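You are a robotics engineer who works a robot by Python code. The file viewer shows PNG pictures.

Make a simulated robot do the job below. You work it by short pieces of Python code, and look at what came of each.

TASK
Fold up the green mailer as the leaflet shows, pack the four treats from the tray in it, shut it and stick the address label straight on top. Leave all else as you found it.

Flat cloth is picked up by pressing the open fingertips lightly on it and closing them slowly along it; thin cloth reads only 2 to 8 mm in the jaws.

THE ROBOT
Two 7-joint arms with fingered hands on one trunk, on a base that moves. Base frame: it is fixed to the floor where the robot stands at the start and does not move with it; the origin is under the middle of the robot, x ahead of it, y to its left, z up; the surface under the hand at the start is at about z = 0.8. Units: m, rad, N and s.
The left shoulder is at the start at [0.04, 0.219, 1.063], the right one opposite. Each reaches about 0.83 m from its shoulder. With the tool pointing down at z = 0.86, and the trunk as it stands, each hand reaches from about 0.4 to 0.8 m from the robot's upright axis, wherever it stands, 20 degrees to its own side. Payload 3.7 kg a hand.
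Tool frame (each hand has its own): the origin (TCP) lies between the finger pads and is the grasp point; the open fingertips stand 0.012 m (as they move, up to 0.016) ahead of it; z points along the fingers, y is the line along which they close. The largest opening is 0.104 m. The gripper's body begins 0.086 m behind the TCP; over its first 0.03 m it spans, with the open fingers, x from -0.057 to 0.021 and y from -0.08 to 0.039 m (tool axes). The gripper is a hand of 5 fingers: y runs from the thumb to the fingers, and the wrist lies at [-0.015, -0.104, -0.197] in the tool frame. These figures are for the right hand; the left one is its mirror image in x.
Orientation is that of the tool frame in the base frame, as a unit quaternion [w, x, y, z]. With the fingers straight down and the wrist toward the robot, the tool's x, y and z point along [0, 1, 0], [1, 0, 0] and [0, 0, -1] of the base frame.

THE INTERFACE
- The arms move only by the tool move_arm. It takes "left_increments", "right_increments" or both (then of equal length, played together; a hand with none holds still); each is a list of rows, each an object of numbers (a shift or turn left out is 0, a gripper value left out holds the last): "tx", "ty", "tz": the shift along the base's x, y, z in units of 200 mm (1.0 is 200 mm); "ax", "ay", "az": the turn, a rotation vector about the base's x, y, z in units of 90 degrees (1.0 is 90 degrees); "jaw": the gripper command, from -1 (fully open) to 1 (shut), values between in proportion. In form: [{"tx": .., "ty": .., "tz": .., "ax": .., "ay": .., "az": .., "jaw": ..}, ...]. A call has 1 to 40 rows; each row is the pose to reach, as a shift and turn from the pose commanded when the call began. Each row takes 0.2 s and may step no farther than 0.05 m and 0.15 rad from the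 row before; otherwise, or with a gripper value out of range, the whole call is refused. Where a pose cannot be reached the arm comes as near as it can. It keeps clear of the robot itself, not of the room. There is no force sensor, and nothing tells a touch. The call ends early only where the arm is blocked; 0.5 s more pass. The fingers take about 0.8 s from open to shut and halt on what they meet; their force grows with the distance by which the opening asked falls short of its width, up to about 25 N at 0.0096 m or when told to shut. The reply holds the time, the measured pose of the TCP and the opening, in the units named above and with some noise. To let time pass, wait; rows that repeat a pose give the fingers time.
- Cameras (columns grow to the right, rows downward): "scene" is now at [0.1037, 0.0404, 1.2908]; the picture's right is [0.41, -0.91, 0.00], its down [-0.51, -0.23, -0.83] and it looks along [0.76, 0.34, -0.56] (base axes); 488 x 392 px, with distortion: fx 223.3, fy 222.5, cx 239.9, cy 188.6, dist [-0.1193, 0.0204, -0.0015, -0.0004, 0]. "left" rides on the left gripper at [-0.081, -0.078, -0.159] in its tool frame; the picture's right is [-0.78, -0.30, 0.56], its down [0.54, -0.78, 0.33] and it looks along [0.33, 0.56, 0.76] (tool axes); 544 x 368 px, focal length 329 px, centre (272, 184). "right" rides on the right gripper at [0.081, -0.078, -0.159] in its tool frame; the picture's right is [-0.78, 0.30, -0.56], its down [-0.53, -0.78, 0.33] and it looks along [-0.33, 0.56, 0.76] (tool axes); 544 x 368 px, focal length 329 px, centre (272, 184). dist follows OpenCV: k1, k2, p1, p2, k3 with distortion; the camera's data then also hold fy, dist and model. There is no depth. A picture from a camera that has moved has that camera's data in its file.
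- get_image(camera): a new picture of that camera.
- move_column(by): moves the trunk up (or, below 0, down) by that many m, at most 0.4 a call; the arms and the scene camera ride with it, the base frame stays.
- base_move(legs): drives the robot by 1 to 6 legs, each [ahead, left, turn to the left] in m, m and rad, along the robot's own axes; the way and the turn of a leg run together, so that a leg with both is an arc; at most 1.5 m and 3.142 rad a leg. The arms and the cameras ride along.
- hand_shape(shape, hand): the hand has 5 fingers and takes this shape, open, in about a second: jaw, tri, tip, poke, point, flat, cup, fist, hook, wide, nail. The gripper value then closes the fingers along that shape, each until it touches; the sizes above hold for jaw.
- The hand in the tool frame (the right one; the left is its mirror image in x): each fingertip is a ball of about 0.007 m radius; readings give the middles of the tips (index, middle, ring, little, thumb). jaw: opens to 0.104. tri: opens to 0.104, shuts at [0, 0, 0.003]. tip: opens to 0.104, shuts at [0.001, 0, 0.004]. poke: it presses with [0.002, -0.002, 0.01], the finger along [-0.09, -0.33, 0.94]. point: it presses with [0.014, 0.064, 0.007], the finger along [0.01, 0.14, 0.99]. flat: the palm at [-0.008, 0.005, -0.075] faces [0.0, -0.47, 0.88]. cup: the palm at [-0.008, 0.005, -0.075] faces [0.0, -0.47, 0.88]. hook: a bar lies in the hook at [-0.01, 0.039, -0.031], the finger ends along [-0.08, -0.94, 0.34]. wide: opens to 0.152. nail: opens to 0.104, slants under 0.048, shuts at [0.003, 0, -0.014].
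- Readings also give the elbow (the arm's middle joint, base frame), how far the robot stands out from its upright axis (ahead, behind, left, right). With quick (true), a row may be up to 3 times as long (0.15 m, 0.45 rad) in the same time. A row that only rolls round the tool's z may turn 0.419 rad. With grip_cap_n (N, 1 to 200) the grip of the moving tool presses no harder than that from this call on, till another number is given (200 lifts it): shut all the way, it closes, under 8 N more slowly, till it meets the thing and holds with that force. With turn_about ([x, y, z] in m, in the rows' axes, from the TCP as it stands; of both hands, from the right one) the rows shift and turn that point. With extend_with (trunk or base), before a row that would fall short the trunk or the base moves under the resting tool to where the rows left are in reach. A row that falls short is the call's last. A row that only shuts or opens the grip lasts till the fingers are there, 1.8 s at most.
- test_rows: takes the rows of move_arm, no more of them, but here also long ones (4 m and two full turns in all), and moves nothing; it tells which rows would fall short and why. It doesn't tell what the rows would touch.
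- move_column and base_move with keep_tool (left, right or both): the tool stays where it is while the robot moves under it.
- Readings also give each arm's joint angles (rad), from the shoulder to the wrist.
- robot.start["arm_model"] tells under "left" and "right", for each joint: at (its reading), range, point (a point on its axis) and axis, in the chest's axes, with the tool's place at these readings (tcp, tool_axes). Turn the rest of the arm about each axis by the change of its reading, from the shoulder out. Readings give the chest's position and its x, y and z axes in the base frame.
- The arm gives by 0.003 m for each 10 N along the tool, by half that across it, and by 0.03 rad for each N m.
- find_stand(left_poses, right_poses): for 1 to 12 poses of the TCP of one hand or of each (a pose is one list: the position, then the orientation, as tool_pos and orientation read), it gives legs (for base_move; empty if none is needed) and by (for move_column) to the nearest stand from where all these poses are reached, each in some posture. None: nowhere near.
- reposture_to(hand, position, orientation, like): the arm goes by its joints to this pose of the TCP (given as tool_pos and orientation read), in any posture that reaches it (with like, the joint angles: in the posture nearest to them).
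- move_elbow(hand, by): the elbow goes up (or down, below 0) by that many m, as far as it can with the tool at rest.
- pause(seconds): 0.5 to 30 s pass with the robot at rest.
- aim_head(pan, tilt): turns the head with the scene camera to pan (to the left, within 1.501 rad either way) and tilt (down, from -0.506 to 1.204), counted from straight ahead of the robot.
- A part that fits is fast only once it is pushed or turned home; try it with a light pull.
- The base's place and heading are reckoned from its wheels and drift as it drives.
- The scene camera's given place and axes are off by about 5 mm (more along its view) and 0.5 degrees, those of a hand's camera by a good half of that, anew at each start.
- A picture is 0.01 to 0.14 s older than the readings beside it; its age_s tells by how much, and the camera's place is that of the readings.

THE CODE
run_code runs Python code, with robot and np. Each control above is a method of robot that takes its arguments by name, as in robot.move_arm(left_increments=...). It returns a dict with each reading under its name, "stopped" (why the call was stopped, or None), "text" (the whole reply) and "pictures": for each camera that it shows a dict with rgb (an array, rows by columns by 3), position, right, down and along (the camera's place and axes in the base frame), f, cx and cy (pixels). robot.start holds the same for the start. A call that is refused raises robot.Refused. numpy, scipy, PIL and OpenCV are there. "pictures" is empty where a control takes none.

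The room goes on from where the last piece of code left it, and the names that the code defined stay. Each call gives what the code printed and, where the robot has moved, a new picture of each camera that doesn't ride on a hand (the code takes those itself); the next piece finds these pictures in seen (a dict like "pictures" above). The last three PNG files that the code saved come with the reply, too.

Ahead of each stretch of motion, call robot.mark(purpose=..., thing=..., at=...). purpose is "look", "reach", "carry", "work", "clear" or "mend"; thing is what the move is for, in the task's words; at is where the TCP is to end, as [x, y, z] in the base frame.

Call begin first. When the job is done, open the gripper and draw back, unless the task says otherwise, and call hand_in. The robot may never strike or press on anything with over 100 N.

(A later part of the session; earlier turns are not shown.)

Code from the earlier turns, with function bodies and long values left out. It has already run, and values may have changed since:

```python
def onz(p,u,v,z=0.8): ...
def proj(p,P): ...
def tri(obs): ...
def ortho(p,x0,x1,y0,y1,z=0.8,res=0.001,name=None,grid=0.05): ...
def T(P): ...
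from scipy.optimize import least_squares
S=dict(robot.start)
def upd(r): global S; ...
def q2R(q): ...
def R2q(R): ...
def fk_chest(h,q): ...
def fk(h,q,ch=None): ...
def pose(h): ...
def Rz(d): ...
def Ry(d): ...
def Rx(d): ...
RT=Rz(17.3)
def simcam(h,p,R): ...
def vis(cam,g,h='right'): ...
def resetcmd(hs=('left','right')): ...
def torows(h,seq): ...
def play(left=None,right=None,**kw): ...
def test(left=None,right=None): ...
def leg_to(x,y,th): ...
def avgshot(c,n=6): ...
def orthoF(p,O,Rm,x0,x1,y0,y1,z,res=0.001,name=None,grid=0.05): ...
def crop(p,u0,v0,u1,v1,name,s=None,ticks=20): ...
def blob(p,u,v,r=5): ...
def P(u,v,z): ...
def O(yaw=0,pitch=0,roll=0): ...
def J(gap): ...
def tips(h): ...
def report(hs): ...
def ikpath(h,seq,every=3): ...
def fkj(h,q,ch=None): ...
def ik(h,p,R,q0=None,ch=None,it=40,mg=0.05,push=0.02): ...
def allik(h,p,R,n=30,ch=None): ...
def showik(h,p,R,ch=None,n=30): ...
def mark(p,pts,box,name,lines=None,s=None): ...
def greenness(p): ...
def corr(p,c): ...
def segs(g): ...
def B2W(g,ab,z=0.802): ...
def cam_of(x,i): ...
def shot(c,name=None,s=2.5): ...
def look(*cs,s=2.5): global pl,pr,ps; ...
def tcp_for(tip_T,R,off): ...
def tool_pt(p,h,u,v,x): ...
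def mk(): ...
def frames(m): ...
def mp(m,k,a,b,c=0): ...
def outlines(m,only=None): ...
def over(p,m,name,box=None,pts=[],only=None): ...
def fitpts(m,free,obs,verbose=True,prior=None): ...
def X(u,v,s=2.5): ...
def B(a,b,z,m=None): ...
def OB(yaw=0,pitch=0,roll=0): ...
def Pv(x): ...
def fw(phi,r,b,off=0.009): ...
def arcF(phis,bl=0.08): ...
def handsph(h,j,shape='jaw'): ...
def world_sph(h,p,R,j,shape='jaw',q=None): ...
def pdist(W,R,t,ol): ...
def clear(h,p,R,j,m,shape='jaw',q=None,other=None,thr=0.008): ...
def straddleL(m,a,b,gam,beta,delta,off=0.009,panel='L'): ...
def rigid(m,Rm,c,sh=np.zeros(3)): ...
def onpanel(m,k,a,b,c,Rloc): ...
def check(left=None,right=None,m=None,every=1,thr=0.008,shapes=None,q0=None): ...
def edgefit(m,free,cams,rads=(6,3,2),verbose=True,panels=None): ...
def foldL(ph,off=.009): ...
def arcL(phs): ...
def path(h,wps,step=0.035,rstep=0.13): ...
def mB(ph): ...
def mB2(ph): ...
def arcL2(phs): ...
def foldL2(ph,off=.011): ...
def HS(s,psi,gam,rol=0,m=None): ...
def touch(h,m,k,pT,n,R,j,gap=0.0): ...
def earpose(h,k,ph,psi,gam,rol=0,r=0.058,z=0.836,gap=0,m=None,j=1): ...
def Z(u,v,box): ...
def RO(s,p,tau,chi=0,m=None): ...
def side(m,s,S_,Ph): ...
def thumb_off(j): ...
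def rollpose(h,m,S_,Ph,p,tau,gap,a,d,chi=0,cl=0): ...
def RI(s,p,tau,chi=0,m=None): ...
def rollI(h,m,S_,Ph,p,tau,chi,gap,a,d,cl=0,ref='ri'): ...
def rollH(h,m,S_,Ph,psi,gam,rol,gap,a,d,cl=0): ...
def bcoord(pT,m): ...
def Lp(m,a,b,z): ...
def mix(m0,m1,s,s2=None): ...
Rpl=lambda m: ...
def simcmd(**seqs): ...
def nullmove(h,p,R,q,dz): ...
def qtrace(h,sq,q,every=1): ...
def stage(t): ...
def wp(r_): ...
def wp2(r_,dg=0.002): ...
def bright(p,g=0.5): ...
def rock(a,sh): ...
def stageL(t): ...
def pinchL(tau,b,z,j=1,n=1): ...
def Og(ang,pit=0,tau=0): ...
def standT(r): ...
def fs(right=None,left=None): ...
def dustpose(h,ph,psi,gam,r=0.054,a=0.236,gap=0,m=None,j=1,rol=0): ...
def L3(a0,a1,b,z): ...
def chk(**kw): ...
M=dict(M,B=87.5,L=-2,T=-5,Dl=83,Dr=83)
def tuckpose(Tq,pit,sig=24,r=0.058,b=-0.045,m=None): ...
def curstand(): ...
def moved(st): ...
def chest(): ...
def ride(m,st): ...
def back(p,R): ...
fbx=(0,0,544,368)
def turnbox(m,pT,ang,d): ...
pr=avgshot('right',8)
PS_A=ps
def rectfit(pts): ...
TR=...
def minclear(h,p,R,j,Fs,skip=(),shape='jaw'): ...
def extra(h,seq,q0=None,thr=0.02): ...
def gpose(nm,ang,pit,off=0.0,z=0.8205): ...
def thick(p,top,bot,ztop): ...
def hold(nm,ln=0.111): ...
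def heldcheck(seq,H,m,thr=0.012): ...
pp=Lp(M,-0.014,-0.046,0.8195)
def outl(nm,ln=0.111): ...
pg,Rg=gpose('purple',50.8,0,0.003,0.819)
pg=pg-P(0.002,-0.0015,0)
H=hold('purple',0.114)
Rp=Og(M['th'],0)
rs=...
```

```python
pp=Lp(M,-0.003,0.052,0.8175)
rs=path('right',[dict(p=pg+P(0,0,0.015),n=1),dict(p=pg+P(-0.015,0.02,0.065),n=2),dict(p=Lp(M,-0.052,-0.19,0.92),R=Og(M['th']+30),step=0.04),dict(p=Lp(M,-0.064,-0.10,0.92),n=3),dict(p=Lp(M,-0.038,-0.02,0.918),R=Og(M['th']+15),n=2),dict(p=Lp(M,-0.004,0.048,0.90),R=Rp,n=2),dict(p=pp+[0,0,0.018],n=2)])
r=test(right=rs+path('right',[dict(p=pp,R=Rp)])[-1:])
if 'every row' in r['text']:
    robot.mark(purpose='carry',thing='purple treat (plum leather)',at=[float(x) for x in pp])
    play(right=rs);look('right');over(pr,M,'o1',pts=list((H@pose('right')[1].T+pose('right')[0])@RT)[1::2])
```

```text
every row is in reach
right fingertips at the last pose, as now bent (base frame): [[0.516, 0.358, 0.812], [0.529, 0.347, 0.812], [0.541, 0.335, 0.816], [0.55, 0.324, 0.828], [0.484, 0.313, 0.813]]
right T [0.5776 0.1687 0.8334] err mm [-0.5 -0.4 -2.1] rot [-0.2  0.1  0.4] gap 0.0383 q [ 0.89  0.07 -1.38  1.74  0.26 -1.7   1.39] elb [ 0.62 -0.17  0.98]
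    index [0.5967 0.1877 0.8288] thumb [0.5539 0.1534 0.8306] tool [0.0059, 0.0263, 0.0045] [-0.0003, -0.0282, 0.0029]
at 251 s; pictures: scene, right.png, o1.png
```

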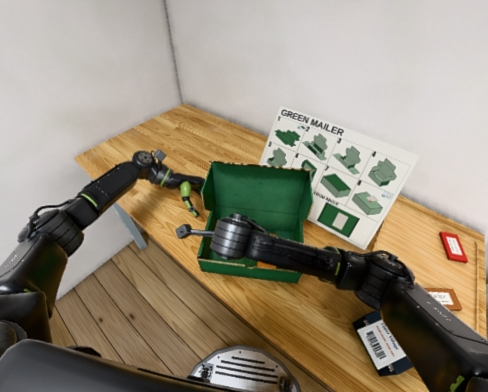

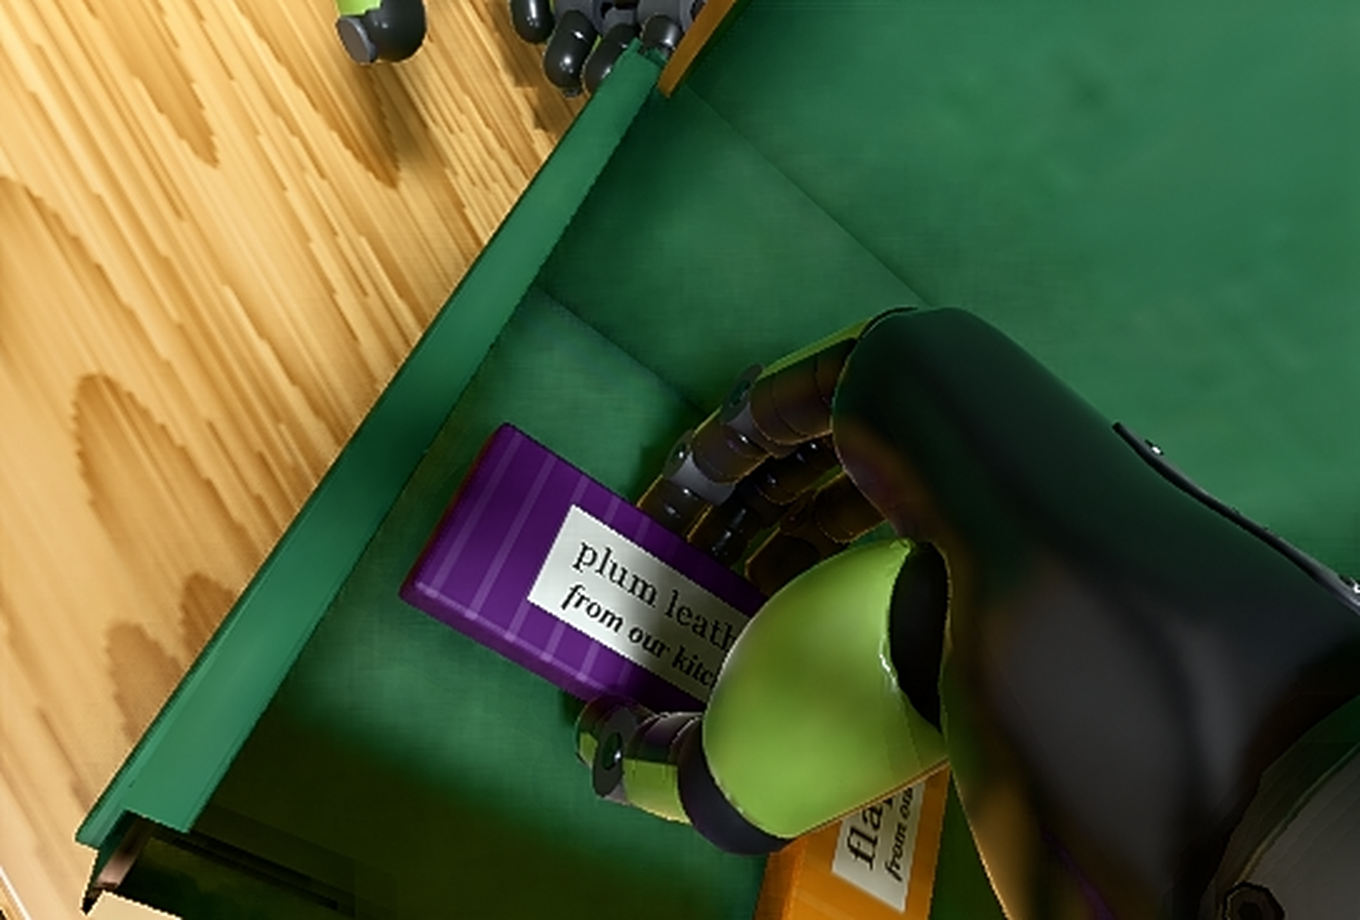

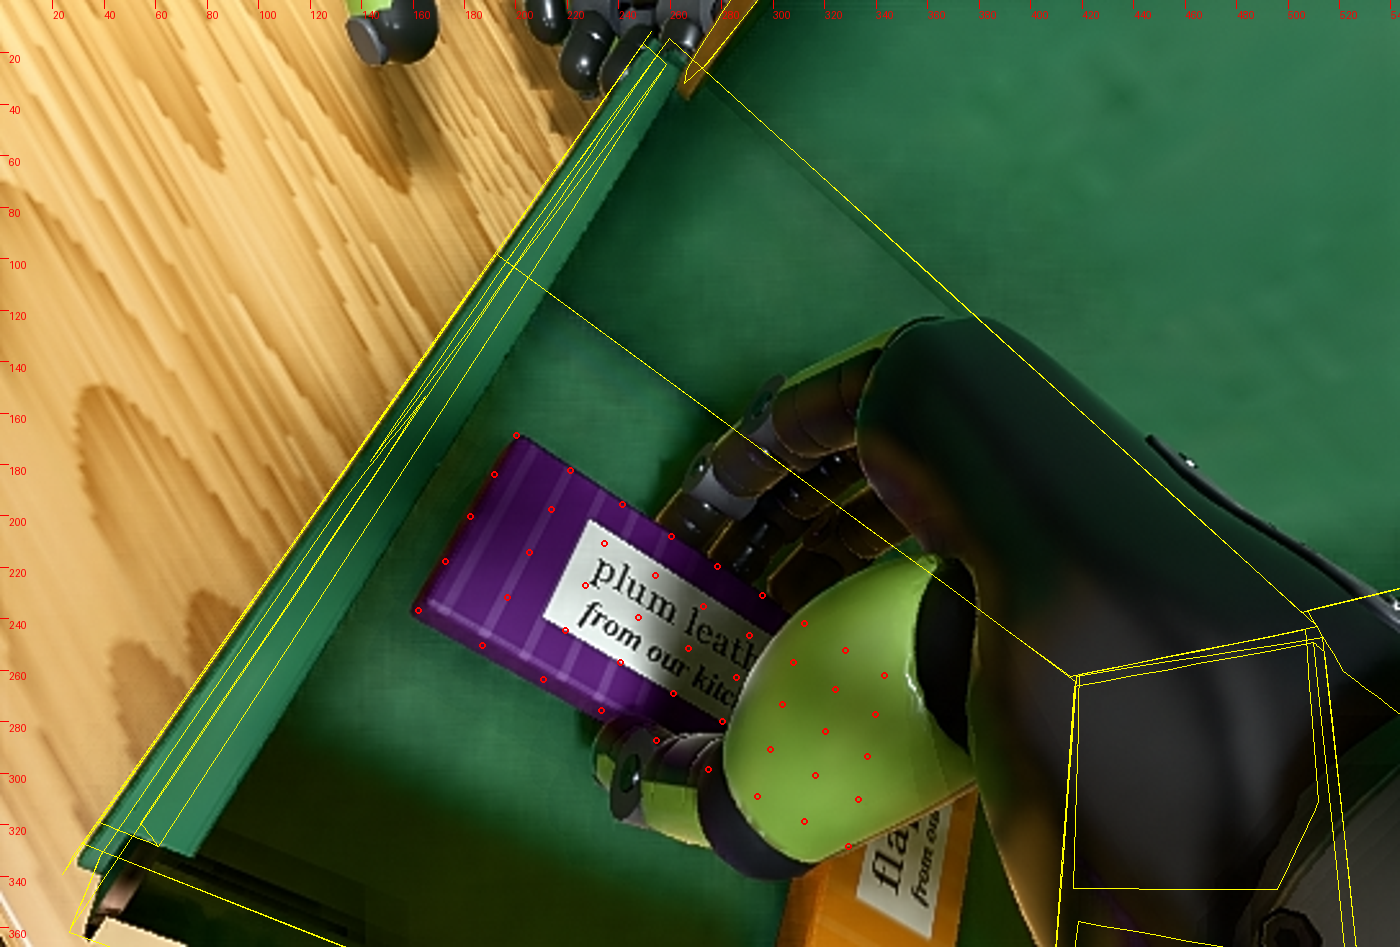

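```python
pp=Lp(M,-0.003,0.050,0.8168)
rs=path('right',[dict(p=pp,n=1)]);rs+=[(pp,Rp,J(0.054))]
play(right=rs)
pg,Rg=gpose('brown',32.5,0,0.003,0.8195)
rs=path('right',[dict(p=pp+[0,0,0.045],n=1),dict(p=Lp(M,-0.008,0.04,0.905),n=1),dict(p=Lp(M,-0.04,-0.02,0.916),R=Og(M['th']+15),n=2),dict(p=Lp(M,-0.068,-0.10,0.918),R=Og(M['th']+30),n=2),dict(p=Lp(M,-0.058,-0.19,0.92),j=J(0.065),n=2),dict(p=P(0.745,-0.21,0.92),R=Og(45),j=J(0.08),step=0.045),dict(p=pg+P(-0.003,0.03,0.06),R=Rg,step=0.045),dict(p=pg+[0,0,0.025],n=1)])
print(len(rs));Q,txt=chk(right=rs,m=M,thr=0.012);extra('right',rs)
```

```text
right T [0.5797 0.1658 0.8152] err mm [ 0.6 -1.6 -1.6] rot [-0.3  0.1  0.4] gap 0.0552 q [ 0.87  0.08 -1.41  1.71  0.24 -1.64  1.4 ] elb [ 0.62 -0.17  0.98]
    index [0.6062 0.19   0.8112] thumb [0.5502 0.1457 0.8126] tool [0.0064, 0.0353, 0.0038] [-0.0013, -0.0357, 0.0028]
16
r 5 [0.603 0.006 0.918]  [ 0.98  0.74 -1.24  2.4   0.68 -1.45  0.96] 
r 6 [ 0.631 -0.03   0.919]  [ 0.97  0.92 -1.2   2.42  0.75 -1.32  0.87] 
r 7 [ 0.659 -0.066  0.92 ]  [ 0.95  1.1  -1.16  2.41  0.84 -1.18  0.76] 
r 8 [ 0.68  -0.102  0.92 ]  [ 0.92  1.24 -1.14  2.41  0.87 -1.09  0.75] 
r 9 [ 0.702 -0.138  0.92 ]  [ 0.89  1.39 -1.12  2.4   0.91 -0.99  0.73] 
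r 15 [ 0.784 -0.35   0.844]  [ 0.72  1.8  -1.4   2.04  0.89 -0.31  0.72] 

  disp 11 th 20
at 253 s; pictures: scene
```

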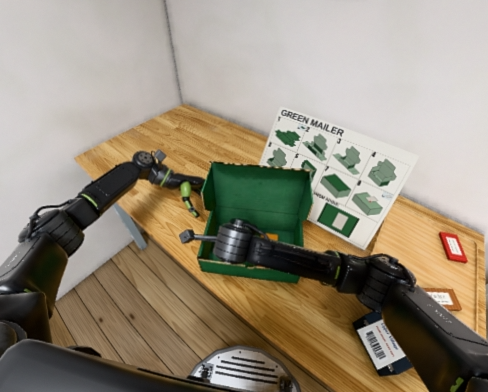

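```python
b6=(345,290,445,385)
for bot,top in[((70,345),(200,260)),((357,900),(550,884))]:
    Xb=onz(PS_A,*Z(*bot,b6),0.8);r=least_squares(lambda d:proj(PS_A,Xb+[0,0,d[0]])-Z(*top,b6),[0.05]);print(np.round(T(Xb),4),r.x,r.fun)
zt=0.8+r.x[0]
print([np.round(T(onz(PS_A,*Z(*a,b6),zt))[:2],4) for a in[(200,260),(595,90),(972,655),(550,884)]])
print(rectfit([T(onz(PS_A,*Z(*a,b6),zt)) for a in[(110,412),(567,212),(812,597),(333,835)]]))
```

```text
[ 0.601  -0.1869  0.8   ] [0.0724] [0.0752 0.1159]
[ 0.5327 -0.2835  0.8   ] [0.0744] [-0.0813 -0.6657]
[array([ 0.6001, -0.1862]), array([ 0.6875, -0.2484]), array([ 0.6187, -0.3449]), array([ 0.5317, -0.284 ])]
(array([ 0.586 , -0.2485]), np.float64(0.1172), np.float64(0.0792), np.float64(-35.6), np.float64(-125.2))
at 253 s; pictures: none, as the robot has not moved
```

```python
DISP=dict(c=np.array([0.596,-0.256]),ang=-35.4,hl=0.07,hw=0.06,top=0.882)
robot.mark(purpose='reach',thing='brown treat (fudge)',at=[float(x) for x in pg])
play(right=rs);look('right','scene');mark(pr,[],fbx,'o1',outl('brown')+outl('red'))
```

```text
right T [ 0.7847 -0.3503  0.845 ] err mm [0.3 0.2 0.5] rot [-0.   0.2  0.1] gap 0.0809 q [ 0.64  1.81 -1.32  2.03  0.92 -0.3   0.71] elb [ 0.53 -0.57  1.23]
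    index [ 0.8207 -0.3199  0.8403] thumb [ 0.7443 -0.3756  0.8421] tool [0.0062, 0.0467, 0.0046] [0.0004, -0.0477, 0.003]
at 257 s; pictures: scene, right.png, scene.png, o1.png
```

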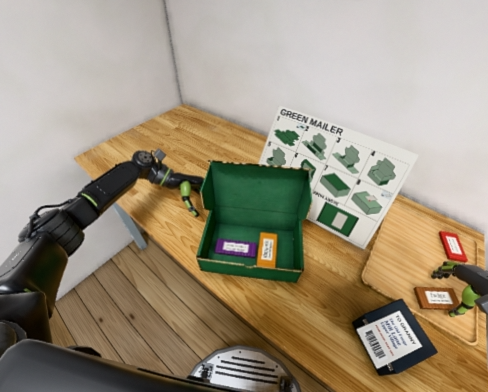

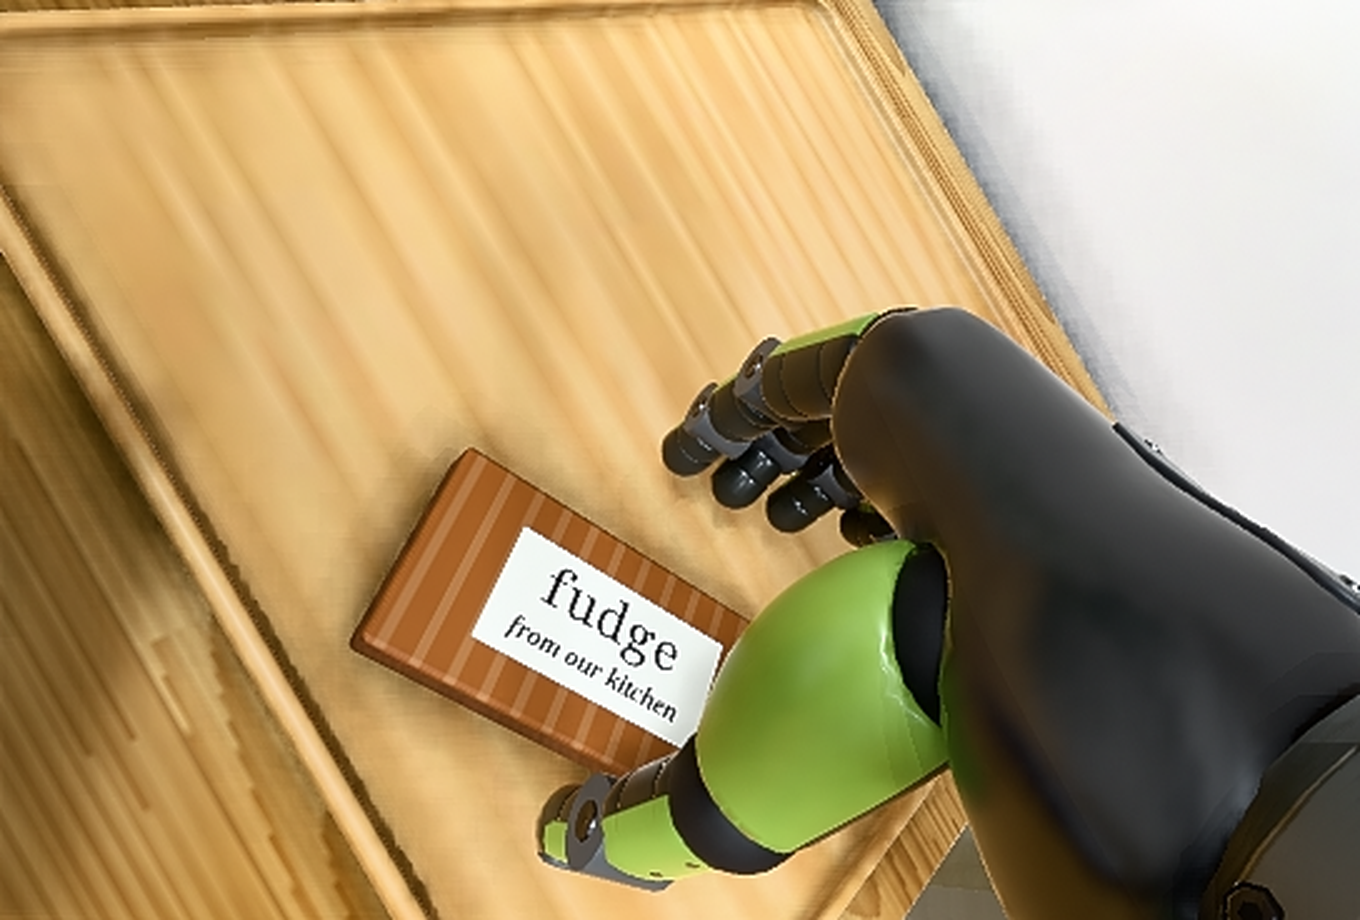

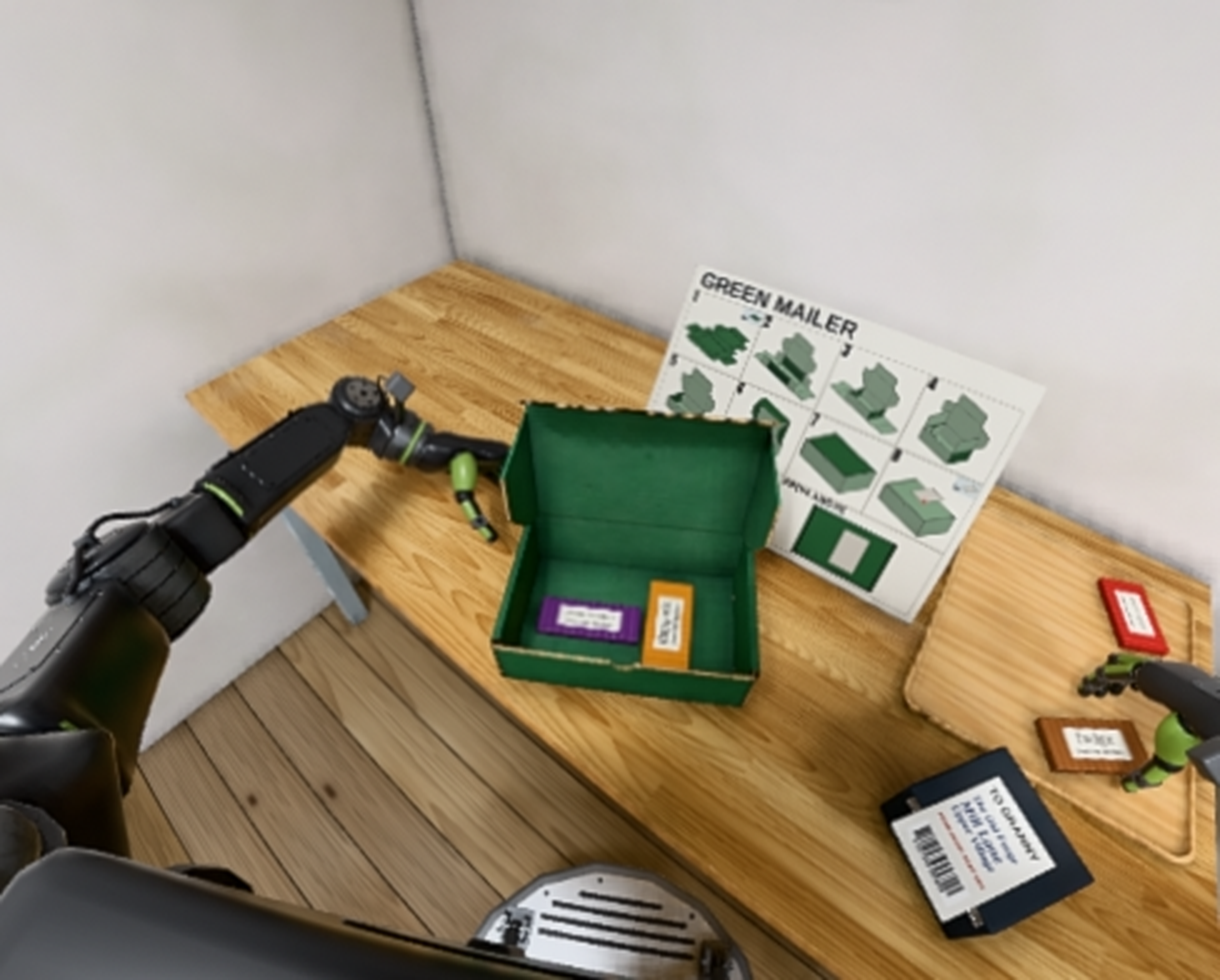

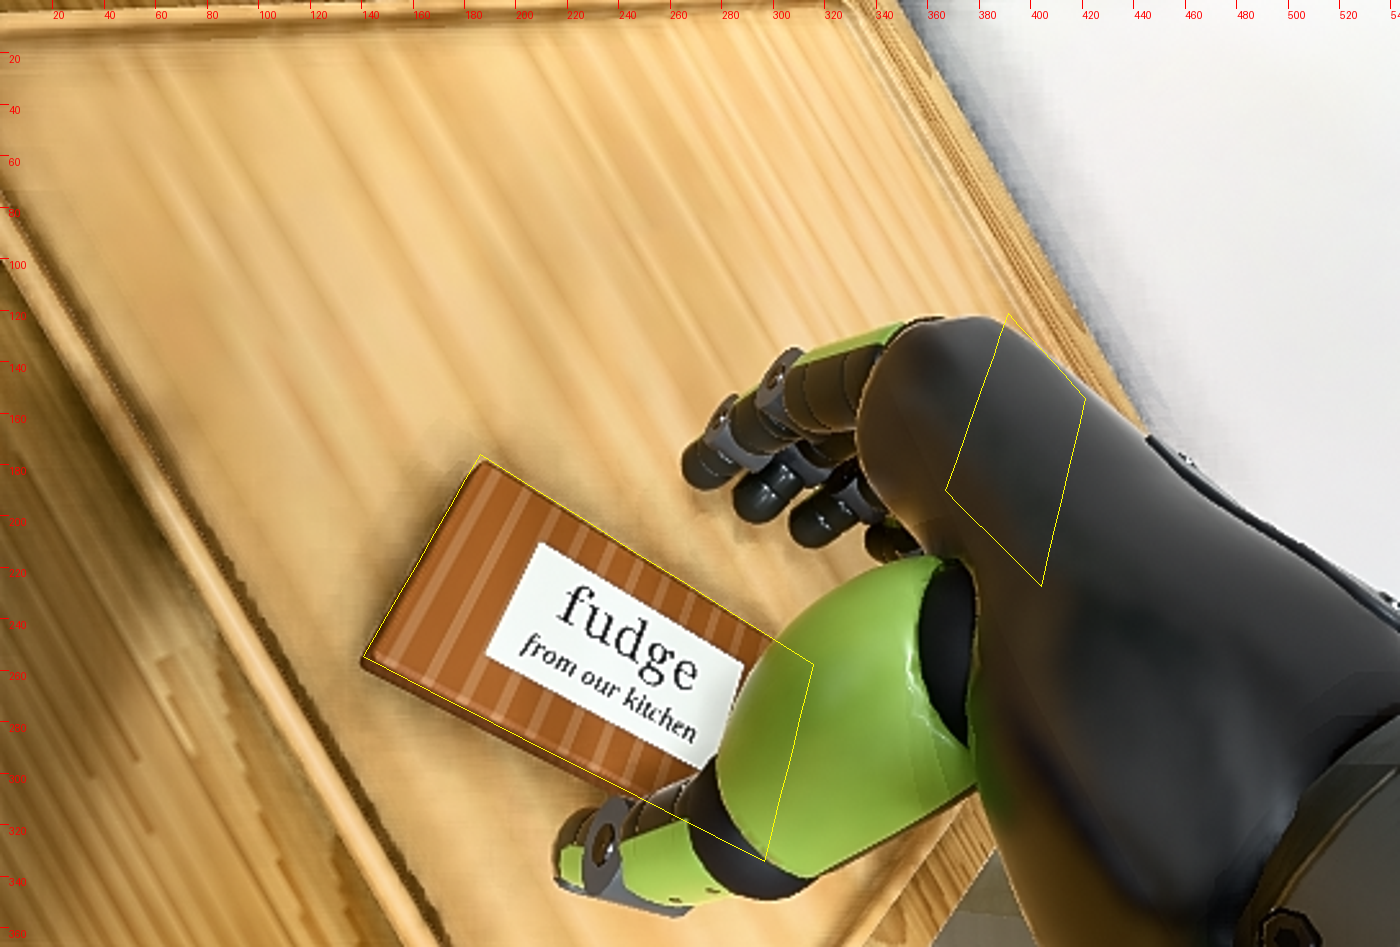

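```python
TR['brown']=(0.7855,-0.3533,-57.5,0.055,0.013)
pg,Rg=gpose('brown',32.5,0,0.003,0.8178)
rs=path('right',[dict(p=pg+P(0,0,0.008),R=Rg,j=J(0.075),n=1),dict(p=pg,j=J(0.071),n=1)]);rs+=[(pg,Rg,J(0.03))]
play(right=rs);print(tips('right'))
look('right')
H=hold('brown',0.111);pp=Lp(M,-0.004,0.050,0.8275)
rs=path('right',[dict(p=pg+P(0,0,0.015),n=1),dict(p=pg+P(-0.003,0.035,0.07),n=2),dict(p=P(0.75,-0.21,0.915),R=Og(45),step=0.045),dict(p=Lp(M,-0.055,-0.19,0.92),R=Og(M['th']+30),step=0.045),dict(p=Lp(M,-0.066,-0.10,0.92),n=3),dict(p=Lp(M,-0.04,-0.02,0.918),R=Og(M['th']+15),n=2),dict(p=Lp(M,-0.005,0.046,0.90),R=Rp,n=2),dict(p=pp+[0,0,0.012],n=2),dict(p=pp,n=1)])
print(len(rs));Q=check(right=rs,m=M,thr=0.014);extra('right',rs);heldcheck(rs,H,M,0.015)
```

```text
right T [ 0.7841 -0.3512  0.817 ] err mm [ 0.3 -0.4 -0.8] rot [0.1 0.1 0.1] gap 0.0478 q [ 0.69  1.75 -1.42  1.99  0.74 -0.28  0.86] elb [ 0.54 -0.57  1.21]
    index [ 0.807  -0.3293  0.8131] thumb [ 0.7557 -0.368   0.8149] tool [0.0061, 0.031, 0.0039] [0.0011, -0.033, 0.0021]
[[ 0.807  -0.3293  0.8131]
 [ 0.8162 -0.3438  0.8128]
 [ 0.8254 -0.3569  0.8176]
 [ 0.831  -0.3723  0.8295]
 [ 0.7557 -0.368   0.8149]]
20
r 8 [ 0.684 -0.1    0.919]  [ 0.82  1.21 -1.02  2.4   0.88 -1.13  0.71] 
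r 9 [ 0.661 -0.064  0.92 ]  [ 0.86  1.05 -1.05  2.4   0.85 -1.24  0.71] 
r 10 [ 0.642 -0.04   0.92 ]  [ 0.88  0.93 -1.08  2.41  0.78 -1.33  0.79] 
r 11 [ 0.624 -0.017  0.92 ]  [ 0.9   0.81 -1.11  2.4   0.72 -1.42  0.85] 
r 19 [0.578 0.167 0.827]  [ 0.92  0.06 -1.44  1.72  0.29 -1.67  1.45] base:ix 13,mi 13,th 13
  held 19 [('base', 13)]
at 260 s; pictures: scene, right.png
```

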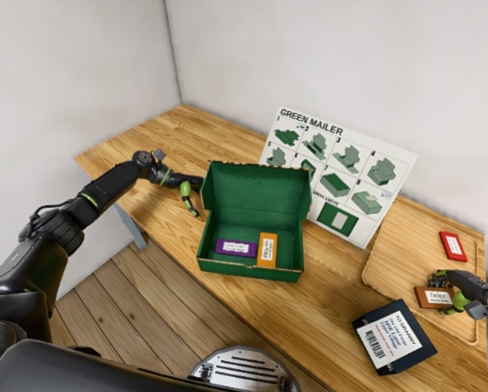

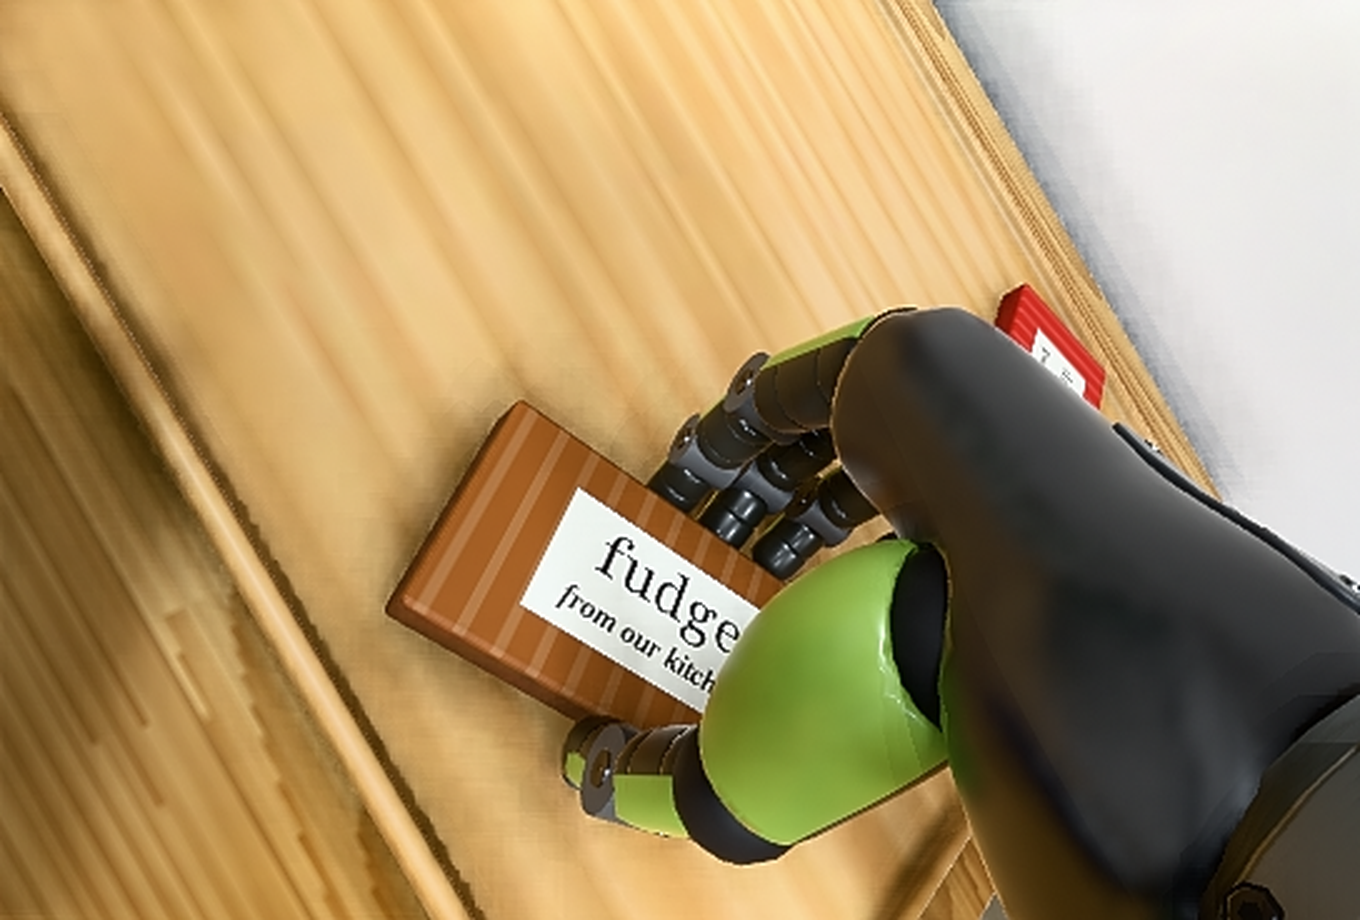

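```python
robot.mark(purpose='carry',thing='brown treat (fudge)',at=[float(x) for x in pp])
ok=play(right=rs)
if ok and S['right_finger_gap']>0.043:
    play(right=[(pp,Rp,J(0.064))])
look('right')
pg,Rg=gpose('red',-66.5,7,0.0,0.820)
rs=path('right',[dict(p=pp+[0,0,0.04],n=1),dict(p=Lp(M,-0.008,0.04,0.905),n=1),dict(p=Lp(M,-0.04,-0.02,0.916),R=Og(M['th']+10),n=2),dict(p=Lp(M,-0.072,-0.10,0.916),R=Og(M['th']+20),n=2),dict(p=Lp(M,-0.058,-0.19,0.915),j=J(0.065),n=2),dict(p=P(0.76,-0.21,0.915),R=Og(20),j=J(0.08),step=0.045,rstep=.145),dict(p=P(0.90,-0.345,0.89),R=Og(-40,4),step=0.045,rstep=.145),dict(p=pg+P(-0.006,0,0.03),R=Rg,rstep=.145)])
print(len(rs));Q,txt=chk(right=rs,m=M,thr=0.012);extra('right',rs);qtrace('right',rs,np.array(S['right_joint angles']),2)
```

```text
right T [0.5777 0.1676 0.8271] err mm [-0.6  0.7 -0.4] rot [-0.1 -0.2  0.3] gap 0.0476 q [ 0.88  0.07 -1.4   1.74  0.25 -1.68  1.4 ] elb [ 0.62 -0.16  0.98]
    index [0.6007 0.1892 0.8232] thumb [0.5491 0.151  0.825 ] tool [0.0061, 0.031, 0.0039] [0.0011, -0.033, 0.0021]
right T [0.5792 0.1667 0.8254] err mm [ 0.9 -0.2 -2.1] rot [-0.3  0.2  0.4] gap 0.0654 q [ 0.88  0.08 -1.4   1.74  0.25 -1.68  1.4 ] elb [ 0.62 -0.17  0.98]
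    index [0.6085 0.1931 0.8212] thumb [0.5449 0.145  0.8226] tool [0.0067, 0.0389, 0.004] [-0.0001, -0.0406, 0.003]
24
r 5 [0.6   0.004 0.916]  [ 0.97  0.68 -1.26  2.43  0.58 -1.61  1.15] 
r 6 [ 0.629 -0.031  0.915]  [ 0.95  0.86 -1.22  2.45  0.64 -1.47  1.07] 
r 7 [ 0.659 -0.066  0.915]  [ 0.93  1.05 -1.18  2.44  0.71 -1.31  0.97] 
r 8 [ 0.684 -0.102  0.915]  [ 0.9   1.18 -1.14  2.45  0.71 -1.27  1.04] 
r 9 [ 0.709 -0.138  0.915]  [ 0.87  1.3  -1.12  2.44  0.71 -1.22  1.1 ] 
r 10 [ 0.735 -0.174  0.915]  [ 0.84  1.41 -1.1   2.41  0.72 -1.18  1.17] 
r 23 [ 0.988 -0.372  0.85 ]  [ 0.94  1.06 -1.05  1.22  0.66 -1.49  1.9 ] 

0 [0.578 0.167 0.867] e0.000 [ 0.94  0.06 -1.35  1.79  0.3  -1.78  1.39] dq 0.10 [ 0.63 -0.15  1.  ]
2 [0.582 0.122 0.91 ] e0.000 [ 0.99  0.19 -1.3   2.03  0.42 -1.85  1.34] dq 0.16 [ 0.66 -0.19  1.01]
4 [0.592 0.046 0.916] e0.000 [ 0.99  0.48 -1.28  2.31  0.53 -1.73  1.23] dq 0.17 [ 0.68 -0.28  1.03]
6 [ 0.629 -0.031  0.915] e0.000 [ 0.95  0.86 -1.22  2.45  0.64 -1.47  1.07] dq 0.19 [ 0.68 -0.39  1.06]
8 [ 0.684 -0.102  0.915] e0.000 [ 0.9   1.18 -1.14  2.45  0.71 -1.27  1.04] dq 0.13 [ 0.65 -0.48  1.1 ]
10 [ 0.735 -0.174  0.915] e0.000 [ 0.84  1.41 -1.1   2.41  0.72 -1.18  1.17] dq 0.11 [ 0.61 -0.53  1.14]
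12 [ 0.777 -0.227  0.912] e0.000 [ 0.82  1.51 -1.1   2.32  0.71 -1.16  1.32] dq 0.09 [ 0.59 -0.54  1.16]
14 [ 0.812 -0.261  0.906] e0.000 [ 0.82  1.5  -1.1   2.21  0.7  -1.22  1.48] dq 0.08 [ 0.6  -0.54  1.16]
16 [ 0.847 -0.294  0.899] e0.000 [ 0.82  1.47 -1.09  2.08  0.71 -1.3   1.62] dq 0.07 [ 0.6  -0.54  1.16]
18 [ 0.882 -0.328  0.893] e0.000 [ 0.84  1.42 -1.07  1.92  0.73 -1.38  1.73] dq 0.09 [ 0.61 -0.53  1.15]
20 [ 0.922 -0.352  0.88 ] e0.000 [ 0.86  1.31 -1.06  1.69  0.72 -1.45  1.82] dq 0.12 [ 0.63 -0.51  1.13]
22 [ 0.966 -0.365  0.86 ] e0.000 [ 0.91  1.15 -1.06  1.4   0.68 -1.49  1.88] dq 0.16 [ 0.65 -0.47  1.1 ]
at 266 s; pictures: scene, right.png
```

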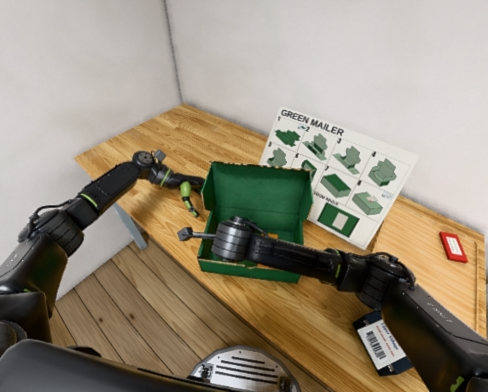

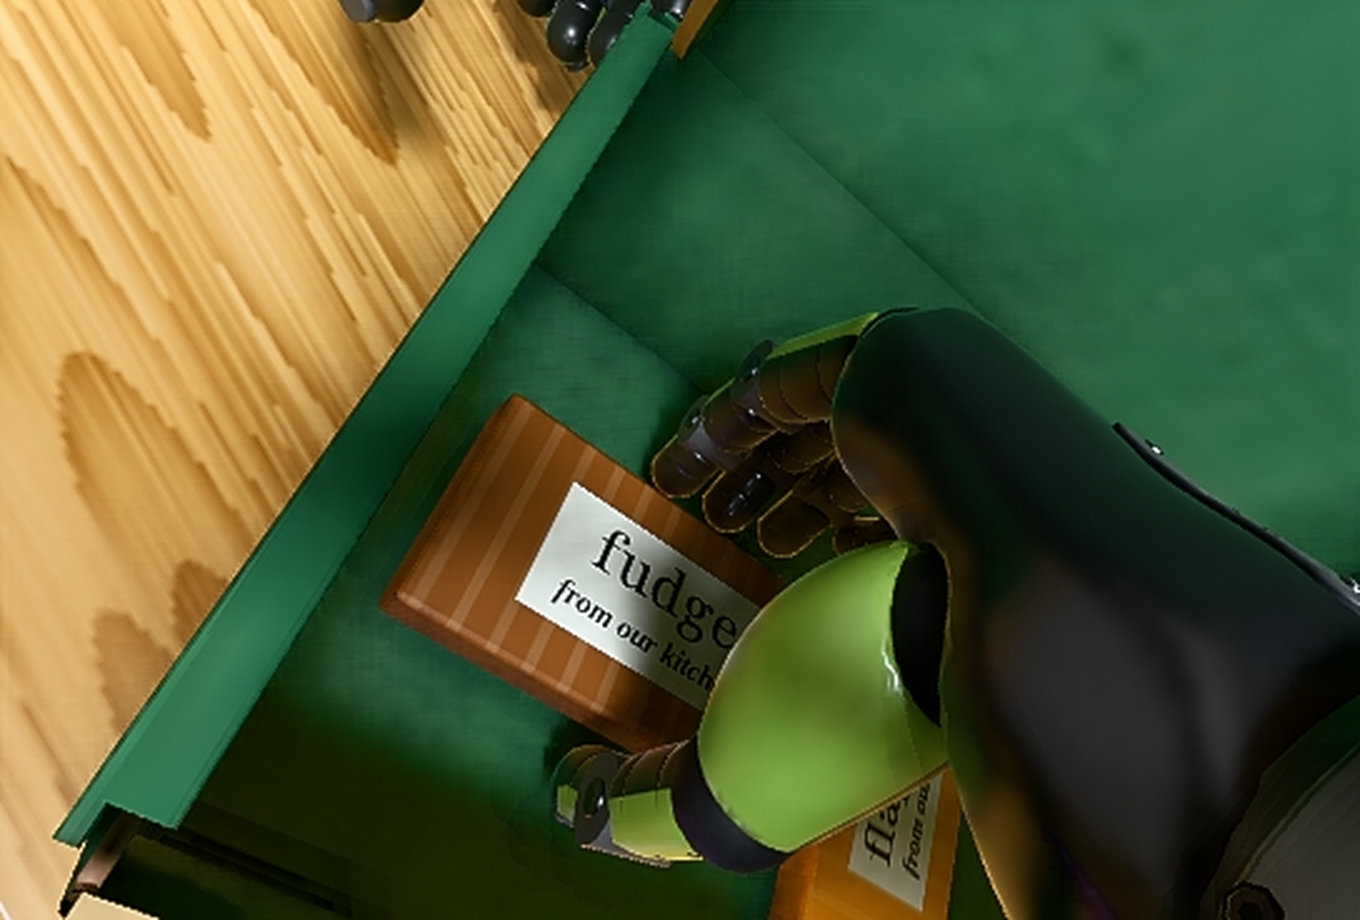

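```python
rs=path('right',[dict(p=pp+[0,0,0.04],n=1),dict(p=Lp(M,-0.008,0.04,0.905),n=1),dict(p=Lp(M,-0.04,-0.02,0.914),R=Og(M['th']+12),n=2),dict(p=Lp(M,-0.070,-0.10,0.913),R=Og(M['th']+24),n=2),dict(p=Lp(M,-0.052,-0.19,0.912),R=Og(M['th']+22),j=J(0.065),n=2),dict(p=P(0.77,-0.21,0.905),R=Og(22),j=J(0.08),step=0.045,rstep=.145),dict(p=P(0.90,-0.345,0.885),R=Og(-40,4),step=0.045,rstep=.145),dict(p=pg+P(-0.006,0,0.028),R=Rg,rstep=.145)])
Q,txt=chk(right=rs,m=M,thr=0.012);extra('right',rs)
r=test(right=rs)
if 'every row' in r['text'] and 'ERR' not in txt:
    robot.mark(purpose='reach',thing='red treat (dried apple)',at=[float(x) for x in pg])
    play(right=rs);look('right','scene');mark(pr,[],fbx,'o1',outl('red',0.104))
```

```text
r 5 [0.601 0.005 0.913]  [ 0.97  0.7  -1.26  2.41  0.6  -1.53  1.07] 
r 6 [ 0.633 -0.029  0.912]  [ 0.95  0.88 -1.22  2.43  0.66 -1.41  1.  ] 
r 7 [ 0.664 -0.062  0.912]  [ 0.93  1.05 -1.18  2.41  0.73 -1.27  0.92] 
r 8 [ 0.685 -0.092  0.911]  [ 0.9   1.16 -1.15  2.42  0.73 -1.23  0.97] 
r 9 [ 0.706 -0.121  0.909]  [ 0.87  1.26 -1.13  2.41  0.72 -1.19  1.02] 
r 24 [ 0.988 -0.372  0.848]  [ 0.94  1.06 -1.06  1.22  0.65 -1.49  1.91] 

every row is in reach
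right fingertips at the last pose, as now bent (base frame): [[1.085, -0.086, 0.843], [1.073, -0.098, 0.841], [1.061, -0.109, 0.843], [1.049, -0.122, 0.853], [1.029, -0.031, 0.843]]
right T [ 0.9885 -0.3729  0.8451] err mm [ 0.5 -0.9 -2.9] rot [0.2 0.  0.3] gap 0.0812 q [ 0.9   1.04 -0.97  1.21  0.62 -1.5   1.87] elb [ 0.66 -0.45  1.08]
    index [ 1.0131 -0.4119  0.8424] thumb [ 0.9696 -0.3289  0.8416] tool [0.0064, 0.0456, 0.0034] [0.0, -0.0479, 0.0037]
at 272 s; pictures: scene, right.png, scene.png, o1.png
```

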